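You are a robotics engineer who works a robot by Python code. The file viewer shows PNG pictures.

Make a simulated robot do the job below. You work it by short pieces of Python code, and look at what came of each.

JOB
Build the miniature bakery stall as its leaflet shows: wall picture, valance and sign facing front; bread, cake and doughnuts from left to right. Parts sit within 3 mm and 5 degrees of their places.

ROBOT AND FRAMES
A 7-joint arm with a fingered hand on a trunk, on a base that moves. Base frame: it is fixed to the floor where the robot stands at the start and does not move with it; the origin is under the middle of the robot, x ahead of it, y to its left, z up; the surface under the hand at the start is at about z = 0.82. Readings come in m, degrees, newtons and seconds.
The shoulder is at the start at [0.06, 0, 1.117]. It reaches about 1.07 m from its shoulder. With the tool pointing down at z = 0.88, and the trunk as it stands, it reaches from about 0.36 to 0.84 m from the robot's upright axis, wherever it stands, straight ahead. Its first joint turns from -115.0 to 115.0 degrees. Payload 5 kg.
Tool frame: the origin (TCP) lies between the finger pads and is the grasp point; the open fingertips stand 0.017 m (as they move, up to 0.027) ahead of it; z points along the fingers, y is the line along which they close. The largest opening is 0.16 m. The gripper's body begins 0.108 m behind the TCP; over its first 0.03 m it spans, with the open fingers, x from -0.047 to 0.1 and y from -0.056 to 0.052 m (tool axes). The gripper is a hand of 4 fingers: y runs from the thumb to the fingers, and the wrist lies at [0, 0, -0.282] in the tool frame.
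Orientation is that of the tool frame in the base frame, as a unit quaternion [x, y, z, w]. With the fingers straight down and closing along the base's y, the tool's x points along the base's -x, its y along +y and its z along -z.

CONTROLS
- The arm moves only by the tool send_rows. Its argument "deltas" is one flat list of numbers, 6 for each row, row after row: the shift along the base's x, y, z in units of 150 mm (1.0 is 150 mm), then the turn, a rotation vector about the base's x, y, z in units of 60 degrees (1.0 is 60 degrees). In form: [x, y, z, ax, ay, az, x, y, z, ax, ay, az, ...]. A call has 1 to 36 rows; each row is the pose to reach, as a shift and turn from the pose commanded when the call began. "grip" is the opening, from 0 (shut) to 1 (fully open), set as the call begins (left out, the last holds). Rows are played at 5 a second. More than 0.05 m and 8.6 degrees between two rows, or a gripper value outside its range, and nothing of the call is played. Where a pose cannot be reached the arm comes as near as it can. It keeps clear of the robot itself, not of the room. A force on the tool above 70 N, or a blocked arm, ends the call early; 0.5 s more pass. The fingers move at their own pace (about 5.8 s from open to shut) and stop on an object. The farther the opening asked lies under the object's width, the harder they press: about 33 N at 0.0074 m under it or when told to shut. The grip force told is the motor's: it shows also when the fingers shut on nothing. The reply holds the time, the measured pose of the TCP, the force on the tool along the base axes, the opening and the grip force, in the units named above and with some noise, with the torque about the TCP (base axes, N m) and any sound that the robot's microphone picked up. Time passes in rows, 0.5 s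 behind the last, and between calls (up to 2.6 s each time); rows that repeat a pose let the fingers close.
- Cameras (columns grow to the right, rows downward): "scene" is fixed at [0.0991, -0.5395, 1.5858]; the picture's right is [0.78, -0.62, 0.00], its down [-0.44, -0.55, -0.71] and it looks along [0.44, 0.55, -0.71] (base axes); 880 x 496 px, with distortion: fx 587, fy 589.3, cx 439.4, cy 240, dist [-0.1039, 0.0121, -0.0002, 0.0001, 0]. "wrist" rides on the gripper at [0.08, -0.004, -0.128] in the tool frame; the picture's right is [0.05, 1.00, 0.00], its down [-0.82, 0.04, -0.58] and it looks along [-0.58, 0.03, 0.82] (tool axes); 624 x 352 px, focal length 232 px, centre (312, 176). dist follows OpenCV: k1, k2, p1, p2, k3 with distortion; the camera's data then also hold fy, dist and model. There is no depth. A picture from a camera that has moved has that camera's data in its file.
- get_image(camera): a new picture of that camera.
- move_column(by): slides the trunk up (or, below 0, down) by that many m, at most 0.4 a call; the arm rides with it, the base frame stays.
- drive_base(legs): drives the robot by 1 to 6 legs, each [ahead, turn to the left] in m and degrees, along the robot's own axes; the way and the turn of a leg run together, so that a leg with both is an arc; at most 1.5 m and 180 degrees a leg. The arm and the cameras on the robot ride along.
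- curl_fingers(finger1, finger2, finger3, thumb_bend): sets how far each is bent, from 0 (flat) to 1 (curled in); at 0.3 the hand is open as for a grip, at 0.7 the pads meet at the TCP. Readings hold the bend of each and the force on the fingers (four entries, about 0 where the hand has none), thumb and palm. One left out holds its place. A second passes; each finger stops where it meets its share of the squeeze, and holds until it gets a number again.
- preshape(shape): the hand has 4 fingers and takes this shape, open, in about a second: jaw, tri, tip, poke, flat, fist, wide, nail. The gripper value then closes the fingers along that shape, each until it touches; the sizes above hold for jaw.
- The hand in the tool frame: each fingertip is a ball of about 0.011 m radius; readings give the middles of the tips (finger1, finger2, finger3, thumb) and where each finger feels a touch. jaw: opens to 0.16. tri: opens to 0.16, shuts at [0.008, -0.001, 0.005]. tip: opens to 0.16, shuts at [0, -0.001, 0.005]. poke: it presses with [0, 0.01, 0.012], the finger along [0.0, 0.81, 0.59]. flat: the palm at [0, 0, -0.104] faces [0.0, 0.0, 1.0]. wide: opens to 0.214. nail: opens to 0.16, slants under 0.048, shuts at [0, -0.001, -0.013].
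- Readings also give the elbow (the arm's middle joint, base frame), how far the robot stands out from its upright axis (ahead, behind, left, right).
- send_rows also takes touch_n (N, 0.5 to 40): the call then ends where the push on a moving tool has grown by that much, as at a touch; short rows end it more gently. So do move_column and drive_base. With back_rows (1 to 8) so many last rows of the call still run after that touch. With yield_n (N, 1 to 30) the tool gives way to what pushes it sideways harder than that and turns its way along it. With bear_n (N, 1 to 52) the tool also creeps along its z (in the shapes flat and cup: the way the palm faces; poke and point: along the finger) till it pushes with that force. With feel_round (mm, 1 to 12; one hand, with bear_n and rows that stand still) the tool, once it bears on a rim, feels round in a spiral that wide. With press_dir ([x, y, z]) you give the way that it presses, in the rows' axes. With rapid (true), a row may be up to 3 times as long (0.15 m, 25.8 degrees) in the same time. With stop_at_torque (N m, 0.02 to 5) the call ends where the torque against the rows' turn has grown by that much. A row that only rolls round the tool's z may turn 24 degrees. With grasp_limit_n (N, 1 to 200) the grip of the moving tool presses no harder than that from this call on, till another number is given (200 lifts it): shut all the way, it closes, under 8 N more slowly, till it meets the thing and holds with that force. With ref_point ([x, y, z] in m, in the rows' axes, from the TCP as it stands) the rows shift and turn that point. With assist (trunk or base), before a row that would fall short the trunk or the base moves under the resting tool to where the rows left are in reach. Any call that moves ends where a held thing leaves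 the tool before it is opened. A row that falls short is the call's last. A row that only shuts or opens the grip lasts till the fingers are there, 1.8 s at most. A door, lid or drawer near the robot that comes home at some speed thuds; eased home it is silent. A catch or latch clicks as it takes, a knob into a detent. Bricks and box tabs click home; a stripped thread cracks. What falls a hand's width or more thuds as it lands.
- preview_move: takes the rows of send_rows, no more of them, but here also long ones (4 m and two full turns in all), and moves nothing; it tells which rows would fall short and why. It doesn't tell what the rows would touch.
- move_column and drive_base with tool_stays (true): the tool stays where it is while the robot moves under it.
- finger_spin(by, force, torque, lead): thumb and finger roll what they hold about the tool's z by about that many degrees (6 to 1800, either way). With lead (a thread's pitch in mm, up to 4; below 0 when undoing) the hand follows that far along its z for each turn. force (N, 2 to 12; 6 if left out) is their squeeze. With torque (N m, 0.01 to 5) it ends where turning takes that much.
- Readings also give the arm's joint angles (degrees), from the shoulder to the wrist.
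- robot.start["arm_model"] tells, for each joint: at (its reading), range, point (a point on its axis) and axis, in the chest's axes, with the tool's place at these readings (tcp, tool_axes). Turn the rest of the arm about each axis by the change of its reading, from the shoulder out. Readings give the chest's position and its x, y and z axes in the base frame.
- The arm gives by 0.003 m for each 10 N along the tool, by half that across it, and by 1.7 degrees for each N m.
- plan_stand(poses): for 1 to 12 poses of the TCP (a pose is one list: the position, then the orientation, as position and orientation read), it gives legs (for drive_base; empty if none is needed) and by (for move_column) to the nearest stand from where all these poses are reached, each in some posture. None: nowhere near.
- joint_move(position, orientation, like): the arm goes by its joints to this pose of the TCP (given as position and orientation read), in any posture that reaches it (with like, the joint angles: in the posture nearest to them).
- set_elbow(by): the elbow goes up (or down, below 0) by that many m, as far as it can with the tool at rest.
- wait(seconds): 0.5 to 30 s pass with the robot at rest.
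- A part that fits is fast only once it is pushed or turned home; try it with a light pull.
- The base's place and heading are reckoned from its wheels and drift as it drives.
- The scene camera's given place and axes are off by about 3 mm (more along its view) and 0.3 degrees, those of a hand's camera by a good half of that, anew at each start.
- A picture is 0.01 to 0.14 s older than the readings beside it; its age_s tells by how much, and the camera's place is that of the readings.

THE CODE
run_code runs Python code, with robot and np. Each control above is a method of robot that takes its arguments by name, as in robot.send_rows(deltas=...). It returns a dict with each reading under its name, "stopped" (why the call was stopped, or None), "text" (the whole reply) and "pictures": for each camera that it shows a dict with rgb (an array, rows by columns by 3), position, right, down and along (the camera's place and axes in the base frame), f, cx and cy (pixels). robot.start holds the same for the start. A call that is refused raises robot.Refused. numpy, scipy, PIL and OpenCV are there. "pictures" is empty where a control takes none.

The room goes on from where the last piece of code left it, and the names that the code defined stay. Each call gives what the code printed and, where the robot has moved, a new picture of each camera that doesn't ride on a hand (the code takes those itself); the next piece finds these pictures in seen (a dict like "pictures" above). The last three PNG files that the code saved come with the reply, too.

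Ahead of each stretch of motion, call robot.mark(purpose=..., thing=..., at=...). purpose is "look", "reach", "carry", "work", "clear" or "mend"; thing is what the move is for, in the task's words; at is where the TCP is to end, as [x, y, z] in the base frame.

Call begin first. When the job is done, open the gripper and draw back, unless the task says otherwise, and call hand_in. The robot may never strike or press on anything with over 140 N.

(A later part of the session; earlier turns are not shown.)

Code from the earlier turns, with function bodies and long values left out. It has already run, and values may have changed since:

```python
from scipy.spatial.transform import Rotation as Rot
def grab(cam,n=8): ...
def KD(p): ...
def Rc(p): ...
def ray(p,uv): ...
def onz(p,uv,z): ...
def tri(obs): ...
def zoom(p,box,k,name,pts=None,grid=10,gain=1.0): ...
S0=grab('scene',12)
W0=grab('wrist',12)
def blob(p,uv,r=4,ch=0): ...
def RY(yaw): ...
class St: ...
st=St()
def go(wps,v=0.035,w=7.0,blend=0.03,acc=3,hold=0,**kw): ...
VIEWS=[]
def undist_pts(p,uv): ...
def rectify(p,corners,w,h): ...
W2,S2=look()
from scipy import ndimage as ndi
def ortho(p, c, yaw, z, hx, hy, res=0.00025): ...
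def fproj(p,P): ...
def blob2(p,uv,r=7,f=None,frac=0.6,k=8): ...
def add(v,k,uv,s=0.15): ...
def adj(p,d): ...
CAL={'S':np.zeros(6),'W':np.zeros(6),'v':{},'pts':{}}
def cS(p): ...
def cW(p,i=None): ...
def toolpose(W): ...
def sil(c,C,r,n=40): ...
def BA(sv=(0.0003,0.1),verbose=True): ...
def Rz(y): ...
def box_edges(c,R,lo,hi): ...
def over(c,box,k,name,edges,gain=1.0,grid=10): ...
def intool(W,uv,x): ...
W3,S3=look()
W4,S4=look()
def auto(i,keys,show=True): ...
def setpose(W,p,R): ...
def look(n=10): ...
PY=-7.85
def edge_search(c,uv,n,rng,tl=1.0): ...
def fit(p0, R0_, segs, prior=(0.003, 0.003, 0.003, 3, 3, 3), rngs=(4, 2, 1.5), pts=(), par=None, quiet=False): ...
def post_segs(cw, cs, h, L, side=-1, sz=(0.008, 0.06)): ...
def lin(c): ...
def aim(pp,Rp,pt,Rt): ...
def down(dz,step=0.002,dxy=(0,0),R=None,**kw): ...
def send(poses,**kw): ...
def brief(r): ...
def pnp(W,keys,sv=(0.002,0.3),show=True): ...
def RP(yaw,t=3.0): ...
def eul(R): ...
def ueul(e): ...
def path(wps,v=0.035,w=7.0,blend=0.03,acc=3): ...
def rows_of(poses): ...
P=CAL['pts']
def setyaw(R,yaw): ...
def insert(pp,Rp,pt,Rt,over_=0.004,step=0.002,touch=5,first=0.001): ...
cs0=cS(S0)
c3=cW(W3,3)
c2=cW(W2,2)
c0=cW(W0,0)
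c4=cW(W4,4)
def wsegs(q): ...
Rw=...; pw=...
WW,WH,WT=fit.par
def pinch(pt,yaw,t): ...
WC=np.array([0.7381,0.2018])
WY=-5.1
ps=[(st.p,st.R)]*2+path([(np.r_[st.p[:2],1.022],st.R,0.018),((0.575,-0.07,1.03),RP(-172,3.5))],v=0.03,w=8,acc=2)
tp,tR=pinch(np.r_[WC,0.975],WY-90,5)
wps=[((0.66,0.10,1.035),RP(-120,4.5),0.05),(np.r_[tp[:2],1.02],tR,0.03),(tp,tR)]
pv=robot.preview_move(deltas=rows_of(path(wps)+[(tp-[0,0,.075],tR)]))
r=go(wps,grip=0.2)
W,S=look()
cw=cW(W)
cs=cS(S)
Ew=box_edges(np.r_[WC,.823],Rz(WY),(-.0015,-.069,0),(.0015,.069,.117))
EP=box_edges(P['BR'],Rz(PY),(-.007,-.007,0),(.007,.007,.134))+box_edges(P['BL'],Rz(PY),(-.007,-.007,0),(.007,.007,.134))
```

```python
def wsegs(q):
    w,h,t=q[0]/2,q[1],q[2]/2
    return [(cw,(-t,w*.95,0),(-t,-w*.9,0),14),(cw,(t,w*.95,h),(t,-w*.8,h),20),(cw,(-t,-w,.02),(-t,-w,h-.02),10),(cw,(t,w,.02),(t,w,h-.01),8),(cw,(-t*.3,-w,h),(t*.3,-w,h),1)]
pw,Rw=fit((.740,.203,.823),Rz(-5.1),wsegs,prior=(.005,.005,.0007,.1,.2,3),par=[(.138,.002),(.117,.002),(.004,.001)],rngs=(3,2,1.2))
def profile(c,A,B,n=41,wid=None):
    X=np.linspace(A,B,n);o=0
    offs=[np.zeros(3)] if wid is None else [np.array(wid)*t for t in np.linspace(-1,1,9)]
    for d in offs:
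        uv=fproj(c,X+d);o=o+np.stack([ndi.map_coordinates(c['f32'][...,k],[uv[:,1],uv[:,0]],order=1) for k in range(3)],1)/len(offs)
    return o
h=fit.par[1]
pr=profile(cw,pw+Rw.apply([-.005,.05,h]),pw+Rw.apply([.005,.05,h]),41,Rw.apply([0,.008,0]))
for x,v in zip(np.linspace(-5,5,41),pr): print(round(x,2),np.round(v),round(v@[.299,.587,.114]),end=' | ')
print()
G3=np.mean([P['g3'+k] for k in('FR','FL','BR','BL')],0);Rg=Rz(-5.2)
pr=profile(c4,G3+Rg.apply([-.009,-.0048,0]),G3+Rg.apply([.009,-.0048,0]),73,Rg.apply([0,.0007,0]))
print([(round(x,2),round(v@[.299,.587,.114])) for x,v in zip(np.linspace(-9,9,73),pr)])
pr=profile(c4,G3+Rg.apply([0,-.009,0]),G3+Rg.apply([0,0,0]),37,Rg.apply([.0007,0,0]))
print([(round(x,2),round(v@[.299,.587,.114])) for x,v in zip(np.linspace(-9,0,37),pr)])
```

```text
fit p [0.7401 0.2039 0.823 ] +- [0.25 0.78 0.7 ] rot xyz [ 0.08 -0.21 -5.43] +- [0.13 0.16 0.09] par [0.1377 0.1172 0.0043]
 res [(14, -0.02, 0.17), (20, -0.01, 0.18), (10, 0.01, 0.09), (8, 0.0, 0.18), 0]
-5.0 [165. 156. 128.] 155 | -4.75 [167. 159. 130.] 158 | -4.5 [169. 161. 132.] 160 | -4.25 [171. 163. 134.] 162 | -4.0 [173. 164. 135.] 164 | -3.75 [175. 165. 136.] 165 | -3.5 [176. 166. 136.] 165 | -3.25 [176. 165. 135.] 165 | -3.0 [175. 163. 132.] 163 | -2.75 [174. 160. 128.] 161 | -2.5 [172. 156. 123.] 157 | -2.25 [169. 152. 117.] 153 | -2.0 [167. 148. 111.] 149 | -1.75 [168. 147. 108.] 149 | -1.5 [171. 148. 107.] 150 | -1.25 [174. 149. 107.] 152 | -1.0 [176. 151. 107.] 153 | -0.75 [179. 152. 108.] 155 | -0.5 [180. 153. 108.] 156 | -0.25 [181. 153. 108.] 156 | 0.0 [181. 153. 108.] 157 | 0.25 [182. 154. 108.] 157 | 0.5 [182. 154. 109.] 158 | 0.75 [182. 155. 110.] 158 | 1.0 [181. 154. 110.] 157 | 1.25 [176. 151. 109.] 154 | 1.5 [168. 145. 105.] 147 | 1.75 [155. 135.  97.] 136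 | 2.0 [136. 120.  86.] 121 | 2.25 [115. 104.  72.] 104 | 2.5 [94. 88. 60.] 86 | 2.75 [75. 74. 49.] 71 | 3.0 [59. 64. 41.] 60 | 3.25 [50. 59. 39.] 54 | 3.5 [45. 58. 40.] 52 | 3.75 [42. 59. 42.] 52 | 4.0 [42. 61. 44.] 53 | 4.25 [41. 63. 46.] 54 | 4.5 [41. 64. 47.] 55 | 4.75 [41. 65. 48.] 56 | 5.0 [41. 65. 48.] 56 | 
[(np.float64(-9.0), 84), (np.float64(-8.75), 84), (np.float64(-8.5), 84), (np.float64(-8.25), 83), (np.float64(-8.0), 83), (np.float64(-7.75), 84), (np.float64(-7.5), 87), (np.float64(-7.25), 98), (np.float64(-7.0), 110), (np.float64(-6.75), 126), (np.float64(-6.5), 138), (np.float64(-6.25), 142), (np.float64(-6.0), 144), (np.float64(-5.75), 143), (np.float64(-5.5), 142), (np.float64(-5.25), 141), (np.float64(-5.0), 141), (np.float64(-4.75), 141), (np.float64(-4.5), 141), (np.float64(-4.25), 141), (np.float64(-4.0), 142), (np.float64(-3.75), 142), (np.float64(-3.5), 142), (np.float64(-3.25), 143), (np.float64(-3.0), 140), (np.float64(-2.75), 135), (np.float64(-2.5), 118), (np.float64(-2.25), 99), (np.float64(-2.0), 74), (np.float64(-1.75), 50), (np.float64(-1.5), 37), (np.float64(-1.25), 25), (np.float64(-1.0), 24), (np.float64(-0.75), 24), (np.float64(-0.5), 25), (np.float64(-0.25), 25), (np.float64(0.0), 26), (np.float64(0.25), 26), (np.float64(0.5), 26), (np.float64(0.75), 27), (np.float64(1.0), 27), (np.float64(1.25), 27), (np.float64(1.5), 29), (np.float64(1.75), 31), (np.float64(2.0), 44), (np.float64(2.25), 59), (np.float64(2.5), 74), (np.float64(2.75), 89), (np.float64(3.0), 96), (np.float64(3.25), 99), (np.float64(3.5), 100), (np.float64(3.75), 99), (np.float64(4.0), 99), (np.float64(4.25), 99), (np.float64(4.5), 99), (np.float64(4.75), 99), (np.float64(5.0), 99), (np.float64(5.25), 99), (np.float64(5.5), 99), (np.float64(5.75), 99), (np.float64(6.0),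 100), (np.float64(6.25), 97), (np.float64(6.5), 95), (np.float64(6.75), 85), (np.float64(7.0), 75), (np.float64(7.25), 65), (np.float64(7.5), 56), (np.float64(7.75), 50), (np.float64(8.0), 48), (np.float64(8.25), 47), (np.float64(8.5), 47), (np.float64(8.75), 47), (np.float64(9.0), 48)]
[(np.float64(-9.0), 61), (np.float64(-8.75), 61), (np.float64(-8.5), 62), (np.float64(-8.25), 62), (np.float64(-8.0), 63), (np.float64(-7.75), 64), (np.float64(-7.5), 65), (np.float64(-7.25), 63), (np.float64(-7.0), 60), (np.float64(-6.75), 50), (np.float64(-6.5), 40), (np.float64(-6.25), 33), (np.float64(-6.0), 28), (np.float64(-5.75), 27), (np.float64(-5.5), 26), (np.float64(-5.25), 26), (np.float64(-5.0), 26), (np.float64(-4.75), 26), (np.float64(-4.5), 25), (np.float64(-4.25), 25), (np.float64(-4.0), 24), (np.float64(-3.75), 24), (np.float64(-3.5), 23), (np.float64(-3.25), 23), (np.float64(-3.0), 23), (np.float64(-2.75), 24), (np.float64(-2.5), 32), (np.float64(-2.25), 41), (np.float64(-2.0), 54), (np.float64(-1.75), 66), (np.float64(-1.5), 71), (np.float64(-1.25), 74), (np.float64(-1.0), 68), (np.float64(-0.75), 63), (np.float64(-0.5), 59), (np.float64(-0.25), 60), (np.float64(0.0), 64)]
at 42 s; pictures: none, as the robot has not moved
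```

```python
WC=np.array([0.7399,0.2035]);WY=-5.3
tp,tR=pinch(np.r_[WC,0.900],WY-90,5)
r=go([(np.r_[tp[:2],0.96],tR,0.01),(tp,tR)],v=0.025)
r=send([(st.p,st.R)],grip=0.0,grasp_limit_n=18)
print(r['fingertips'],r['bend'])
W,S=look();cw=cW(W);cs=cS(S)
Ew=box_edges(np.r_[WC,.823],Rz(WY),(-.002,-.069,0),(.002,.069,.117))
over(cw,(0,0,624,352),2,'a.png',Ew,gain=1.2,grid=50);over(cw,(270,10,360,270),5,'b.png',Ew)
```

```text
t 43.2 stop None cmd [0.7395 0.2035 0.905 ] pos [0.7402, 0.2033, 0.9028] zyx [-94.9  -4.8  -0.6] F [-0.5, 0.0, 0.1] T [0.04, -0.01, -0.03] w 0.0316 [0.0, 0.1, 0.1, 0.0, 0.0, 0.0]
t 45.1 stop None cmd [0.7395 0.2035 0.905 ] pos [0.7402, 0.2034, 0.9027] zyx [-94.9  -4.8  -0.6] F [0.1, 0.2, 0.2] T [0.0, 0.04, -0.01] w 0.0008 [5.6, 3.7, 5.7, 0.0, 14.8, 0.0]
   > mean force: [-0.11, 0.25, -0.12]
   > touch: [[0.0301, 0.0006, 0.0048], [0.0005, 0.0002, 0.0051], [-0.0303, -0.0007, 0.0049], [0.0, -0.0025, 0.0036]]
[[0.0288, 0.0096, 0.0064], [0.0002, 0.0089, 0.0061], [-0.0302, 0.0089, 0.006], [-0.0003, -0.0129, 0.0025]] [0.71, 0.71, 0.71, 0.69]
view 15 rep-cmd [ 2.8 -0.8 -1.4]
at 45 s; pictures: scene, a.png, b.png
```

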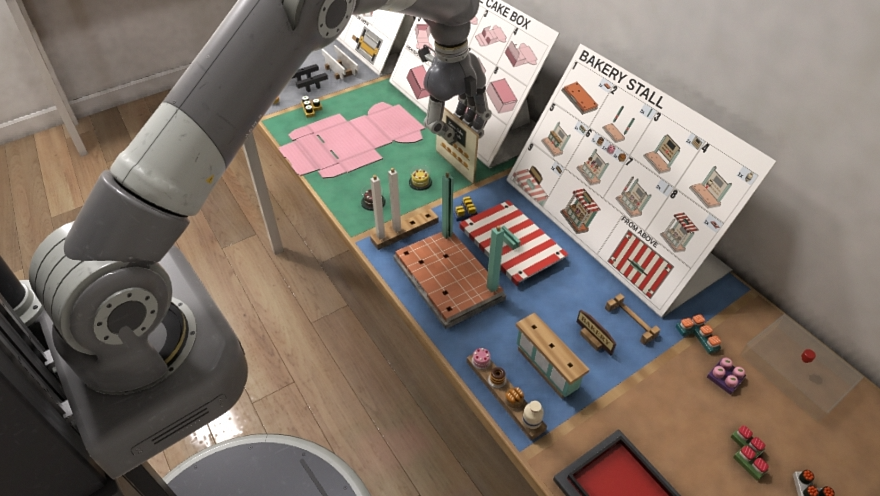

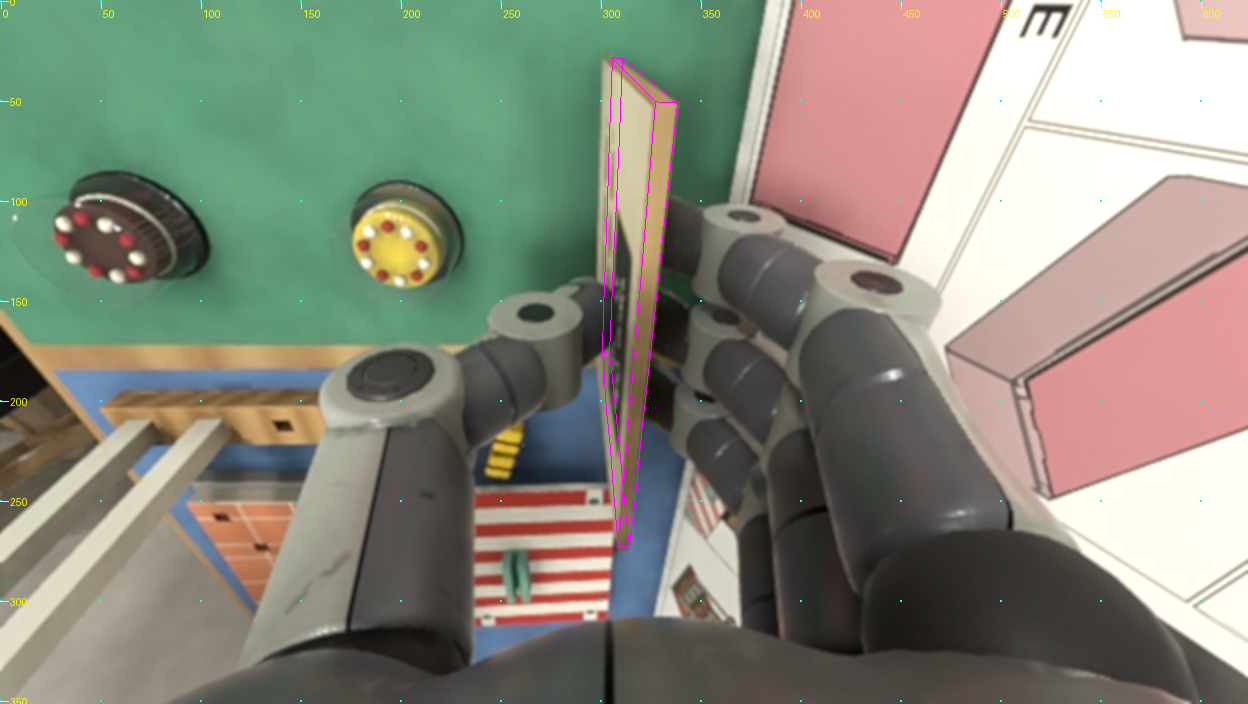

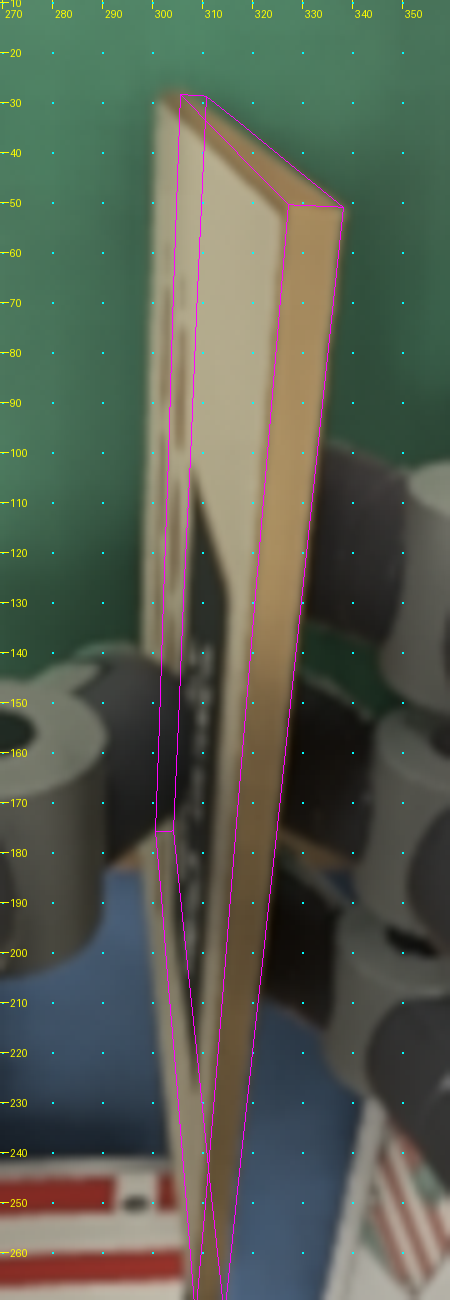

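```python
def wsegs(q):
    w,h,t=q[0]/2,q[1],q[2]/2
    return [(cw,(-t,w*.95,0),(-t,-w*.35,0),14),(cw,(t,w*.95,h),(t,-w*.9,h),24),(cw,(-t,-w,.03),(-t,-w,h-.03),10),(cw,(t,w,.01),(t,w,h-.005),10),(cw,(-t*.3,-w,h),(t*.3,-w,h),1),(cw,(-t*.5,w,0),(t*.3,w,0),2)]
pw,Rw=fit((.7365,.2035,.823),Rot.from_euler('y',1.7,degrees=True)*Rz(WY),wsegs,prior=(.005,.005,.0005,1,2,3),par=[(.1375,.001),(.117,.001),(.004,.0005)],rngs=(3,2,1.2))
MID=(P['BL']+P['BR'])/2
tp,tR=aim(pw,Rw,np.r_[MID[:2],0.989],Rz(PY));print(tp,eul(tR))
robot.mark(purpose='carry',thing='wall',at=[tp[0],tp[1],0.925])
wps=[(st.p+[0,0,.06],st.R,0.04),((0.66,0.09,1.09),tR,0.05),(tp+[0,0,.025],tR,0.02),(tp,tR)]
pv=robot.preview_move(deltas=rows_of(path(wps)));assert 'every row is in reach' in pv['text'],pv['text']
r=go(wps,v=0.032,hold=1)
W,S=look();cw=cW(W);cs=cS(S)
Ew=box_edges(np.r_[MID[:2],.989],Rz(PY),(-.002,-.069,0),(.002,.069,.117))
EH=[]
for k in('FL','FR','M','CL','CR','c1','c2','c3','rFR','rFL','rBR','rBL'):EH+=box_edges(P[k],Rz(PY),(-.004,-.004,0),(.004,.004,0))
over(cw,(0,0,624,352),2,'a.png',Ew+EP+EH,gain=1.2,grid=50);zoom(cw,(270,0,360,200),7,'b.png');over(cs,(420,90,540,300),6,'c.png',Ew+EP)
```

```text
fit p [0.7362 0.2043 0.8232] +- [0.14 0.52 0.54] rot xyz [ 0.28  1.53 -5.47] +- [0.1  0.12 0.05] par [0.1379 0.1186 0.0041]
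 res [(14, -0.01, 0.1), (24, -0.0, 0.17), (10, 0.01, 0.07), (10, 0.0, 0.03), (1, -0.05, 0.0), (1, 0.01, 0.0)]
[ 0.5713 -0.036   1.0708] [-97.6862  -0.1362   6.5487]
t 48.8 stop None cmd [ 0.5713 -0.036   1.0708] pos [0.5711, -0.0349, 1.0683] zyx [-97.4  -6.3  -0.9] F [-0.3, -0.2, -0.2] T [0.0, 0.0, -0.06] w 0.0007 [6.0, 3.7, 6.1, 0.0, 15.5, 0.1]
   > touch: [[0.0297, 0.0008, 0.0045], [0.0, 0.0011, 0.0055], [-0.0303, 0.0002, 0.0046], [-0.0002, -0.0032, 0.0044]]
view 16 rep-cmd [ 1.   1.7 -1.7]
at 49 s; pictures: scene, a.png, b.png, c.png
```

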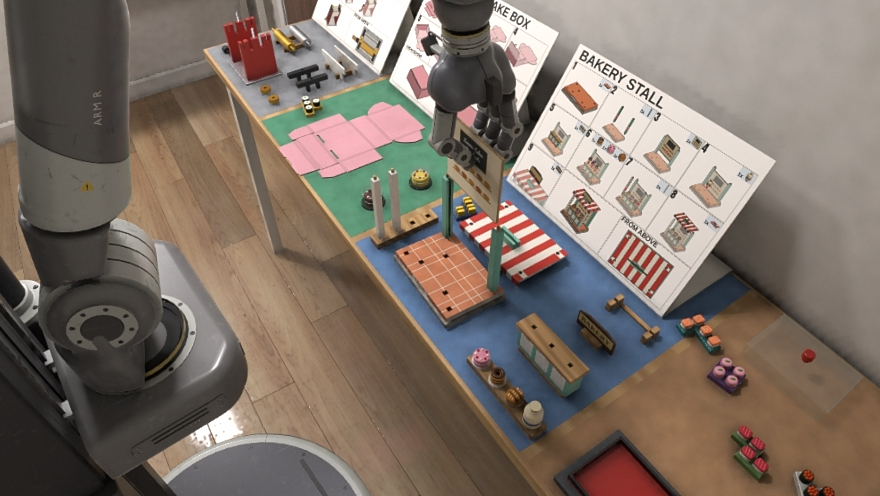

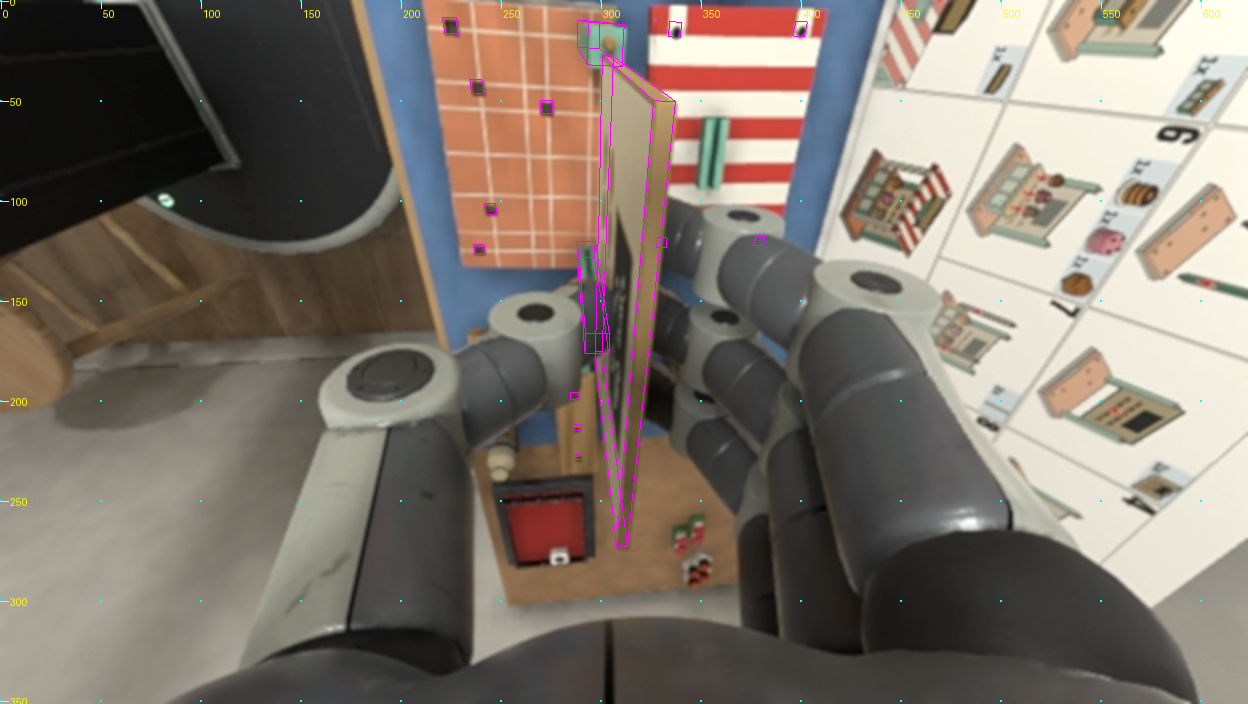

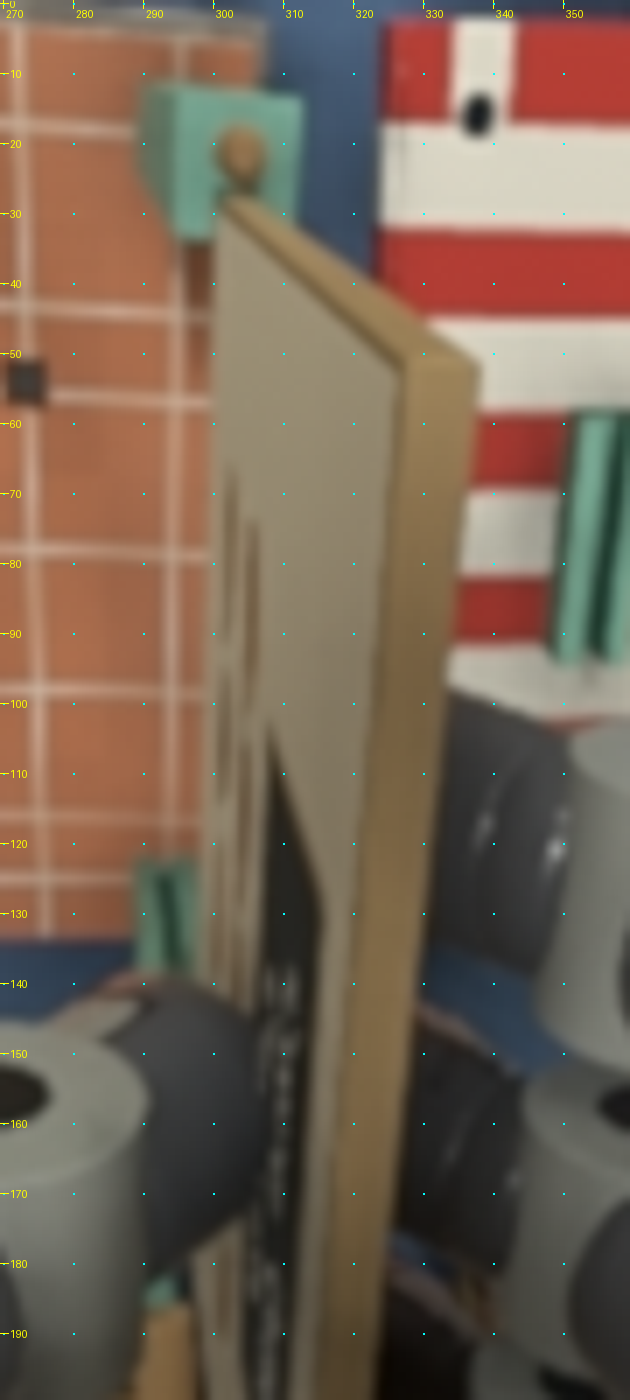

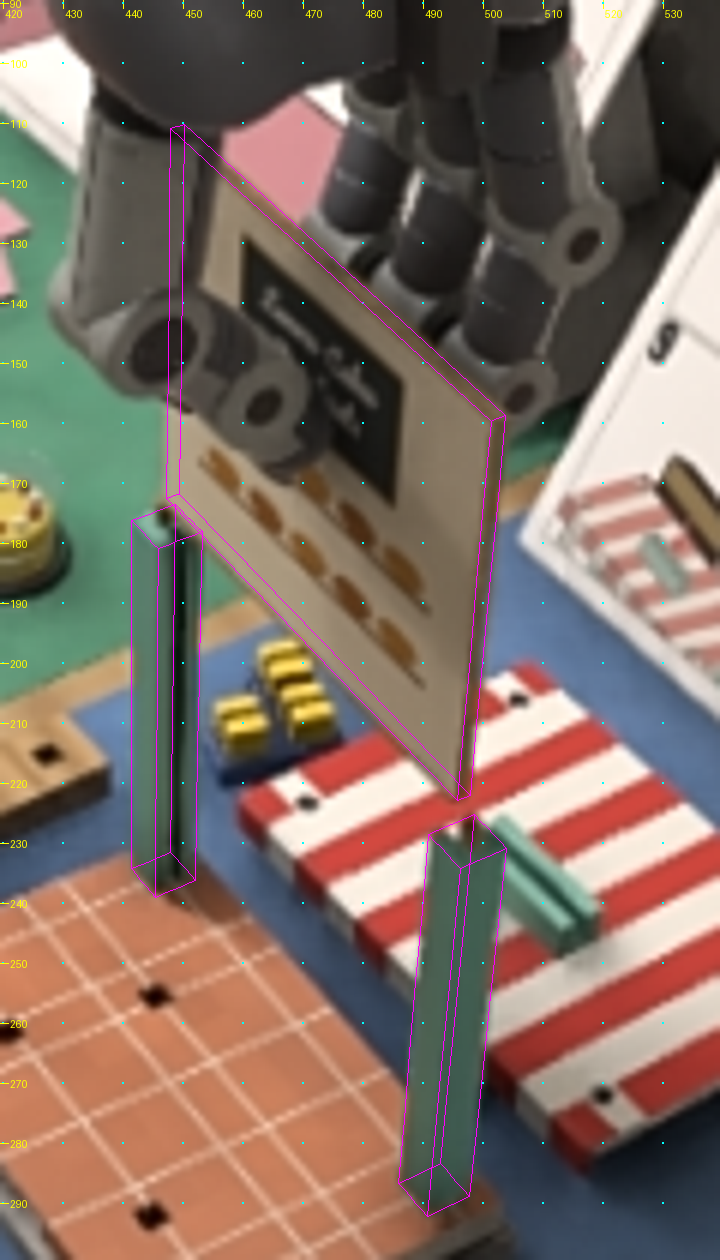

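```python
auto(16,['FL','FR','M','CL','CR','rFL','rBL'])
BA(sv=(0.0007,0.15),verbose=['BL','BR','rBL']);P=CAL['pts']
cw,cs=cW(W,16),cS(S);c12=cW(VIEWS[12][0],12);cs14=cS(VIEWS[14][1])
h=.007;L=.134
def sBL(q):
    h=q[0];L=q[1]
    return [(cs14,(-h,h,.01),(-h,h,.125),16),(cs14,(h,-h,.01),(h,-h,.125),16),
     (cw,(-h,h*.7,L),(-h,-h*.7,L),6),(cw,(h,h*.8,L),(h,-h*.3,L),5),(cw,(-h*.7,h,L),(h*.7,h,L),6),(cw,(-h*.75,-h,L),(-h*.5,-h,L),1),
     (c12,(h,h,.01),(h,h,.125),14),(c12,(-h,-h,.01),(-h,-h,.125),14),(c12,(h,h*.7,L),(h,-h*.7,L),5)]
pL,RL=fit(P['BL'],Rz(PY),sBL,prior=(.0003,.0003,.0002,.5,.5,2),par=[(.007,.0002),(.134,.0005)],rngs=(2,1.5))
def sBR(q):
    h=q[0];L=.134
    return [(cs14,(-h,h,.01),(-h,h,.125),16),(cs14,(h,-h,.01),(h,-h,.125),16),(cs14,(-h,-h,.01),(-h,-h,.125),16),(cw,(-h,h,.003),(-h,h,.04),6),(cw,(-h*.8,h,0),(h*.8,h,0),3),(cs14,(-h,h*.8,0),(-h,-h*.8,0),3),(cs14,(-h*.8,-h,0),(h*.8,-h,0),3)]
pR_,RR=fit(P['BR'],Rz(PY),sBR,prior=(.0003,.0003,.0002,.5,.5,2),par=[(.007,.0002)],rngs=(2,1.5))
def wsegs(q):
    w,h,t=q[0]/2,q[1],q[2]/2
    return [(cw,(-t,w*.95,0),(-t,-w*.35,0),18),(cw,(t,w*.95,h),(t,-w*.9,h),24),(cw,(-t,-w,.012),(-t,-w,h-.03),10),(cw,(t,w,.01),(t,w,h-.005),10),(cw,(-t*.3,-w,h),(t*.3,-w,h),1),(cw,(-t*.5,w,0),(t*.3,w,0),2),
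      (cs,(-t,w*.8,0),(-t,-w*.95,0),16),(cs,(t,-w,.003),(t,-w,h-.01),14),(cs,(-t,w,.003),(-t,w,.025),4),(cs,(t,w*.7,h),(t,w*.2,h),6)]
pw,Rw=fit(np.r_[MID[:2],.9875],Rz(PY),wsegs,prior=(.003,.003,.002,1,2,3),par=[(.1378,.0005),(.118,.0007),(.004,.0003)],rngs=(2,1.5,1.2))
loc=lambda X:np.round(Rz(PY).inv().apply(X-(P['BL']+P['BR'])/2)*1e3,2)
print('post tops',loc(pL+RL.apply([0,0,L])),loc(pR_+RR.apply([0,0,L])),'feet',loc(pL),loc(pR_))
print('wall ends',loc(pw+Rw.apply([0,fit.par[0]/2,0])),loc(pw+Rw.apply([0,-fit.par[0]/2,0])))
Ew=box_edges(pw,Rw,(-.002,-.069,0),(.002,.069,.118));EP=box_edges(pL,RL,(-h,-h,0),(h,h,L))+box_edges(pR_,RR,(-h,-h,0),(h,h,L))
over(cw,(280,0,330,60),16,'a.png',Ew+EP);over(cs,(480,200,515,245),20,'b.png',Ew+EP)
```

```text
16 FL [225.4  13.4] [0.82 1.06]
16 FR [239.3 124.9] [0.12 0.89]
16 M [273.2  54.1] [0.51 1.07]
16 CL [238.7  44. ] [0.66 1.08]
16 CR [245.  104.7] [0.18 0.82]
16 rFL [337.8  16. ] [0.76 1.7 ]
16 rBL [400.5  15.7] [0.97 1.67]
cost 37.32725717976247 n 210
S [ 3.34  0.42 -5.13] [ 0.03 -0.05 -0.12] +- [1.68 1.46 1.05] [0.08 0.1  0.09]
W [-0.22 -0.41 -0.29] [ 0.02 -0.11  0.14] +- [0.31 0.34 0.49] [0.08 0.08 0.09]
0 [ 0.08 -0.05 -0.07] [-0.01 -0.02 -0.03]
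1 [ 0.41 -0.62 -0.6 ] [ 0.08 -0.03  0.17]
2 [ 0.03 -0.18 -0.32] [ 0.03  0.04 -0.12]
3 [ 0.56 -0.03  0.01] [-0.06  0.05 -0.01]
4 [0.4  0.43 0.06] [-0.04 -0.02 -0.04]
5 [-0.54  0.36 -0.21] [ 0.04  0.08 -0.09]
6 [-1.05  0.38  0.18] [-0.03  0.03  0.23]
11 [-0.06 -0.    0.7 ] [ 0.11 -0.01 -0.08]
12 [ 0.08  0.02 -0.1 ] [ 0.02 -0.16 -0.02]
16 [-0.18 -0.55  0.25] [-0.15 -0.05  0.21]
BL [0.58   0.0356 0.8427] [0.4 0.4 0.6] max px 0.12
BR [ 0.5605 -0.107   0.8426] [0.4 0.4 0.6] max px 0.09
rBL [0.7195 0.0273 0.8408] [0.7 0.5 1.1] max px 0.13
fit p [0.5802 0.0357 0.8428] +- [0.11 0.19 0.2 ] rot xyz [-0.19  0.04 -8.41] +- [0.09 0.06 0.84] par [0.0069 0.1344]
 res [(16, -0.02, 0.04), (9, 0.03, 0.15), (6, -0.18, 0.07), (5, 0.13, 0.07), (6, -0.01, 0.19), (1, -0.82, 0.0), (12, 0.02, 0.19), (14, -0.05, 0.15), (5, -0.01, 0.08)]
fit p [ 0.5604 -0.1071  0.843 ] +- [0.2  0.22 0.41] rot xyz [ 0.07 -0.13 -8.51] +- [0.34 0.35 0.92] par [0.007]
 res [(15, 0.04, 0.33), (13, -0.13, 0.35), (12, 0.07, 0.16), (6, -0.09, 0.11), (2, -0.75, 0.14), (3, 0.12, 0.06), (3, 0.22, 0.1)]
fit p [ 0.5697 -0.0349  0.9896] +- [0.14 0.14 0.36] rot xyz [ 0.22  0.42 -7.56] +- [0.09 0.11 0.05] par [0.1386 0.1166 0.0042]
 res [(15, -0.15, 0.21), (24, 0.01, 0.14), (10, 0.07, 0.14), (10, 0.01, 0.2), (1, -0.16, 0.0), (2, 0.08, 0.07), (14, 0.0, 0.43), (14, -0.06, 0.26), (4, -0.52, 0.09), (6, -0.17, 0.05)]
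post tops [  0.14  72.48 134.08] [ -0.36 -72.29 134.33] feet [ 0.11 72.02  0.08] [ -0.08 -72.08   0.33]
wall ends [ -1.03  69.95 147.11] [ -0.34 -68.69 146.7 ]
at 49 s; pictures: a.png, b.png
```

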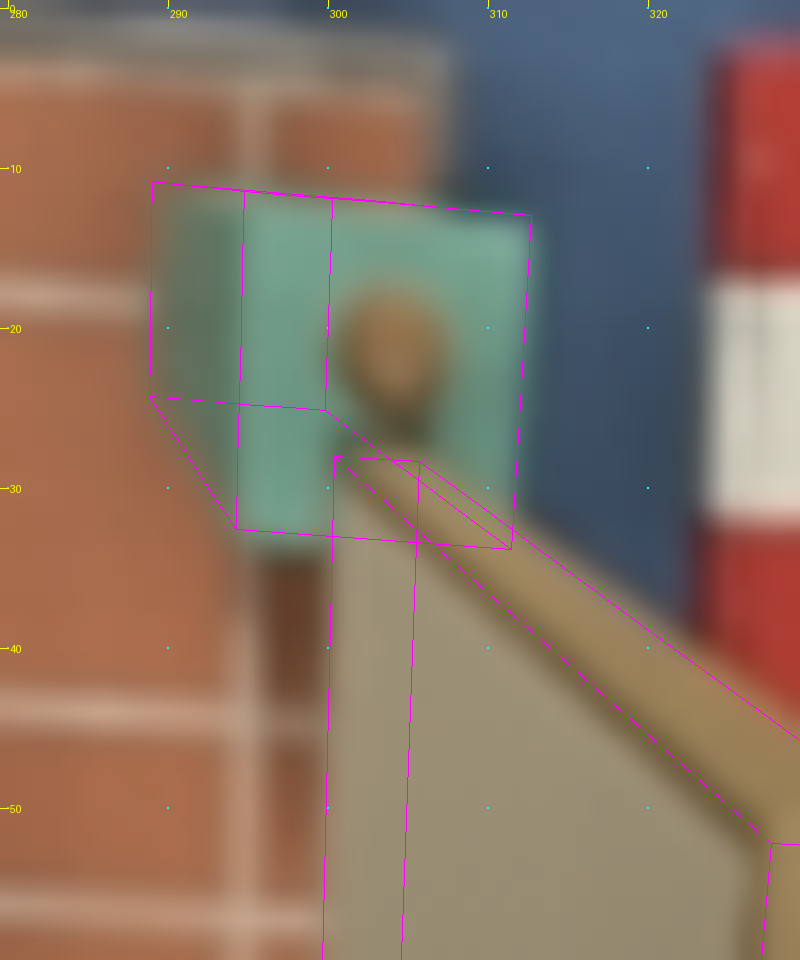

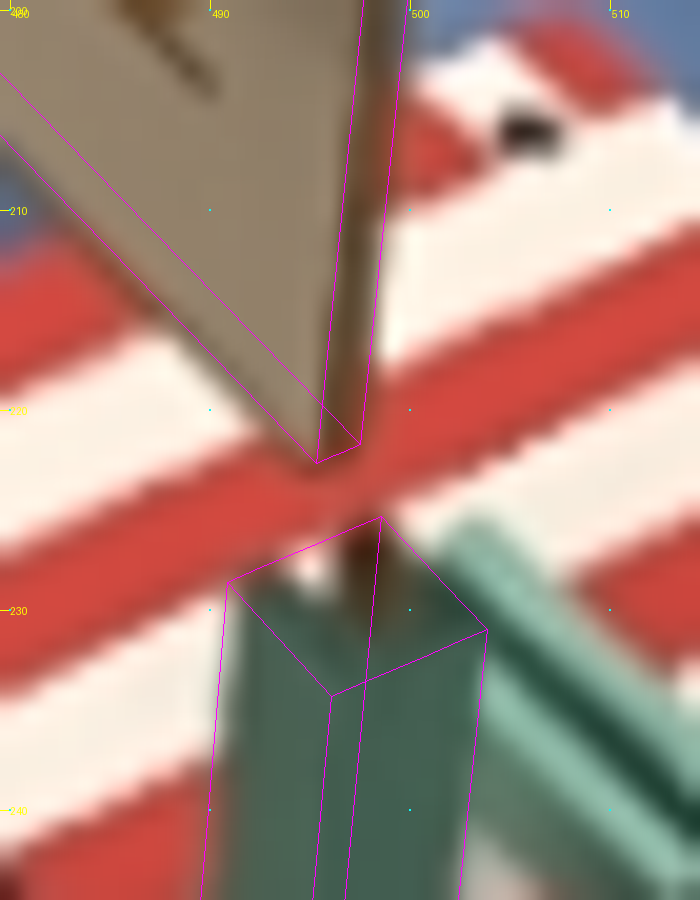

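```python
MID=(P['BL']+P['BR'])/2
TL=MID+Rz(PY).apply([.00014,.0724,.134]);TR=MID+Rz(PY).apply([-.00015,-.0722,.134])
def wall_target(dz):
    d=TL-TR;return (TL+TR)/2+[0,0,dz],Rz(np.degrees(np.arctan2(d[1],d[0]))-90)
tp,tR=aim(pw,Rw,*wall_target(.003));print(tp-st.p,eul(tR))
r=go([(tp,tR)],v=0.008,hold=0)
W,S=look();cw=pnp(W,['FL','FR','M','CL','CR','rFL','rBL']);cs=cS(S)
pw,Rw=fit(*wall_target(.003),wsegs,prior=(.003,.003,.002,1,2,3),par=[(.1382,.0004),(.117,.0005),(.004,.0003)],rngs=(2,1.5,1.2))
print('wall ends',loc(pw+Rw.apply([0,fit.par[0]/2,0])),loc(pw+Rw.apply([0,-fit.par[0]/2,0])))
p2,R2=fit(pL,RL,[(cw,(-h,h*.7,L),(-h,-h*.7,L),6),(cw,(h,h*.8,L),(h,-h*.3,L),5),(cw,(-h*.7,h,L),(h*.7,h,L),6),(cw,(-h*.75,-h,L),(-h*.5,-h,L),3)],prior=(.002,.002,.0001,.01,.01,1),rngs=(2,1.5))
print('left top',loc(p2+R2.apply([0,0,L])))
Ew=box_edges(pw,Rw,(-.002,-.069,0),(.002,.069,.117))
over(cw,(280,0,330,60),16,'a.png',Ew+EP);zoom(cs,(480,200,515,245),20,'b.png');zoom(cw,(280,0,330,60),16,'c.png')
```

```text
[ 0.     -0.0003 -0.0099] [-98.0906  -0.3029   6.9939]
t 49.9 stop None cmd [ 0.5713 -0.0363  1.061 ] pos [0.5706, -0.0366, 1.0614] zyx [-98.   -6.7  -1.3] F [0.7, -0.7, 1.6] T [-0.04, 0.0, 0.02] w 0.0006 [6.0, 3.7, 6.0, 0.0, 15.9, 0.0]
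   > touch: [[0.03, 0.0012, 0.0051], [0.0004, 0.0011, 0.0048], [-0.0305, -0.0005, 0.0048], [0.0002, -0.0036, 0.0041]]
view 17 rep-cmd [ 0.8  0.7 -0.5]
pnp tcp [ 0.5716 -0.0361  1.0607] vs cmd [ 0.29  0.18 -0.24] [0.   0.01 0.18] res [0.11 0.07 0.03 0.04 0.08 0.06 0.02]
fit p [ 0.5707 -0.036   0.9801] +- [0.13 0.14 0.39] rot xyz [ 0.09 -0.19 -7.95] +- [0.08 0.1  0.04] par [0.1388 0.117  0.0043]
 res [(15, -0.1, 0.14), (24, -0.01, 0.1), (10, 0.04, 0.13), (9, 0.12, 0.37), (1, 0.05, 0.0), (2, 0.04, 0.02), (13, -0.07, 0.65), (13, -0.08, 0.2), (4, -0.6, 0.08), (6, 0.09, 0.07)]
wall ends [  0.63  69.12 137.53] [  0.39 -69.64 137.24]
fit p [0.58   0.0356 0.8428] +- [0.08 0.08 0.1 ] rot xyz [-0.19  0.04 -8.64] +- [0.01 0.01 0.73] par []
 res [(6, -0.12, 0.09), (5, 0.13, 0.02), (6, 0.07, 0.14), (3, -0.15, 0.07)]
left top [ -0.03  72.39 134.09]
at 50 s; pictures: scene, a.png, b.png, c.png
```

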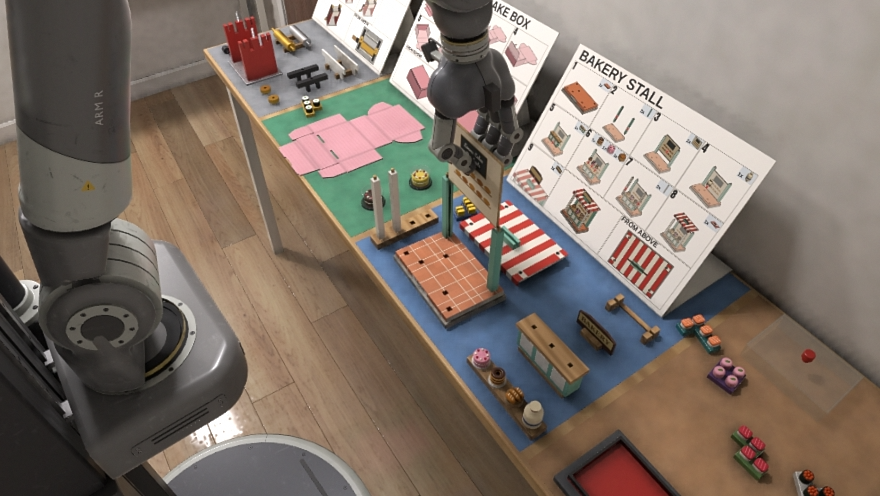

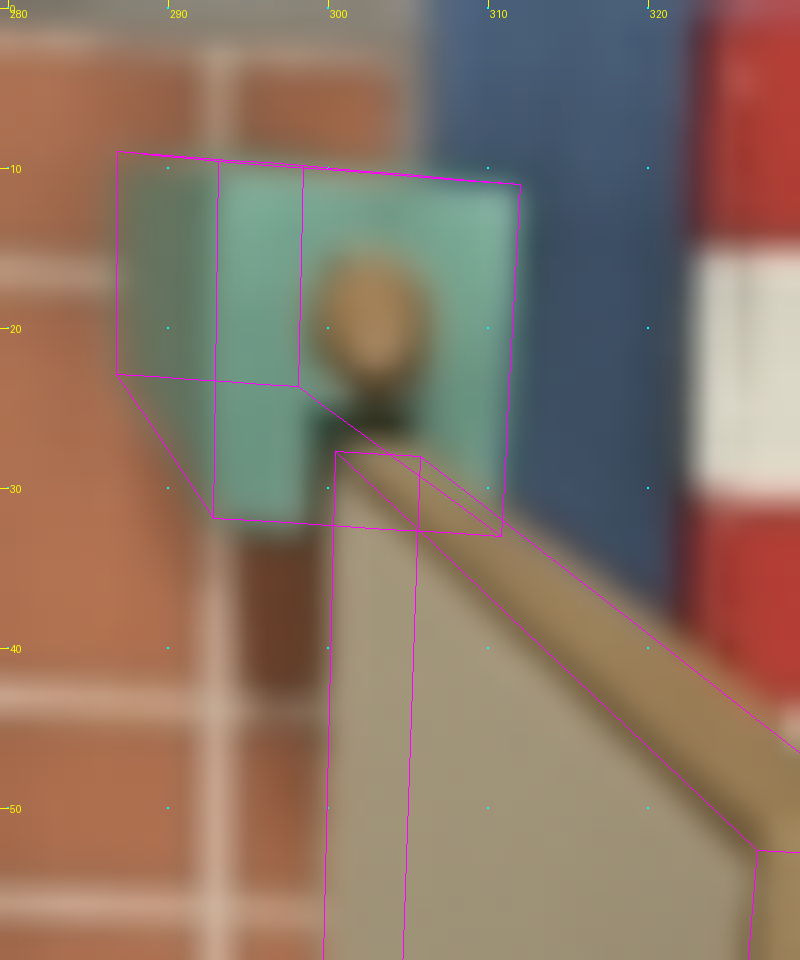

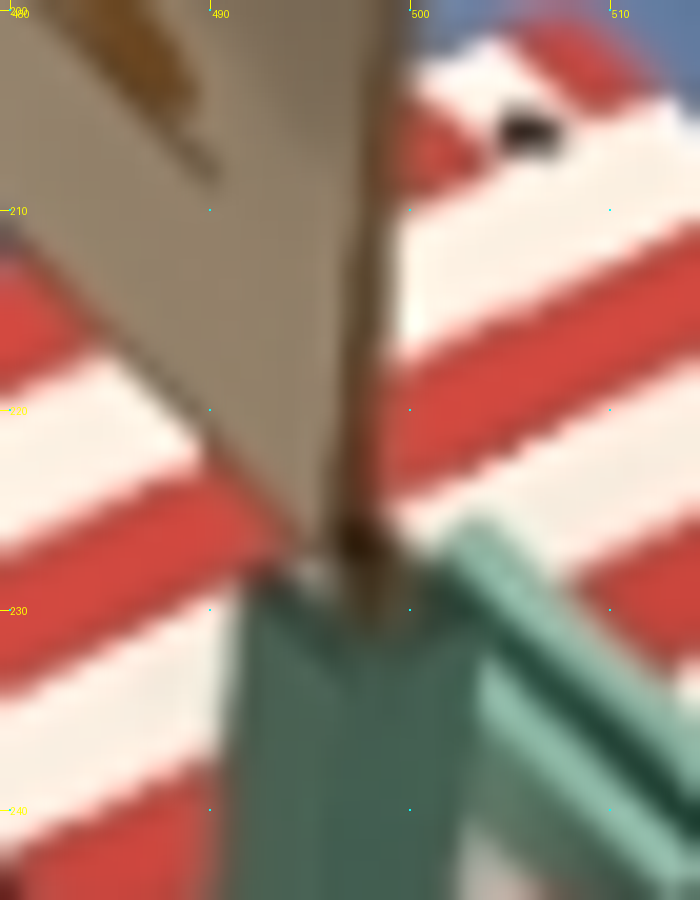

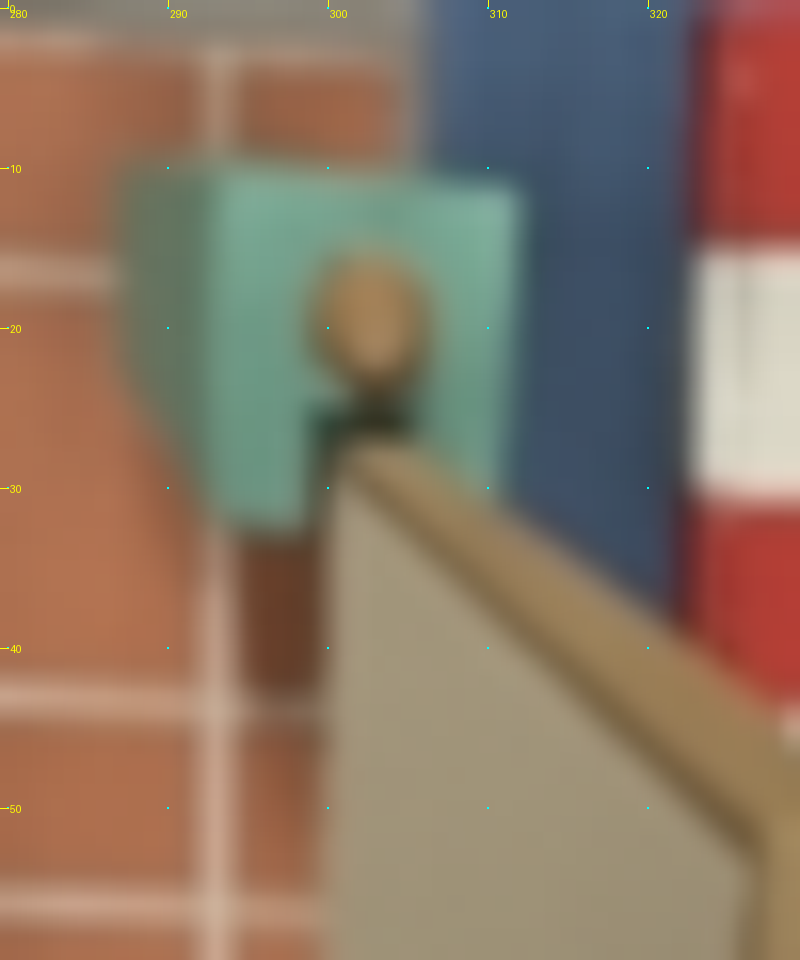

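```python
b=st.p+Rz(PY).apply([-.00055,.0003,0]);zseat=st.p[2]-0.1374
dz=np.cumsum([.001]+[.0015]*4+[.003]+[.005]*25+[.002]*3);print(len(dz),dz[-1])
r=send([(b-[0,0,d],st.R) for d in dz],touch_n=3.5)
print('above seat',st.p[2]-zseat)
W,S=look();cw=cW(W);cs=cS(S)
over(cw,(0,0,624,352),2,'a.png',EP,gain=1.2,grid=50);over(cs,(420,120,540,300),7,'b.png',EP)
```

```text
34 0.14100000000000004
t 51.0 stop stopped in row 3: the force on the tool changed by as much as was aske cmd [ 0.5712 -0.0361  1.0606] pos [0.5704, -0.0364, 1.0611] zyx [-98.   -6.7  -1.1] F [0.5, -0.6, 0.0] T [0.04, -0.04, -0.01] w 0.0007 [6.2, 3.8, 6.0, 0.0, 16.0, 0.1]
   > touch: [[0.0298, 0.0003, 0.0058], [0.0004, 0.0014, 0.0047], [-0.0299, 0.0013, 0.0051], [-0.0005, -0.0032, 0.004]]
above seat 0.137043130997069
view 18 rep-cmd [ 0.8  0.7 -0.3]
at 51 s; pictures: scene, a.png, b.png
```

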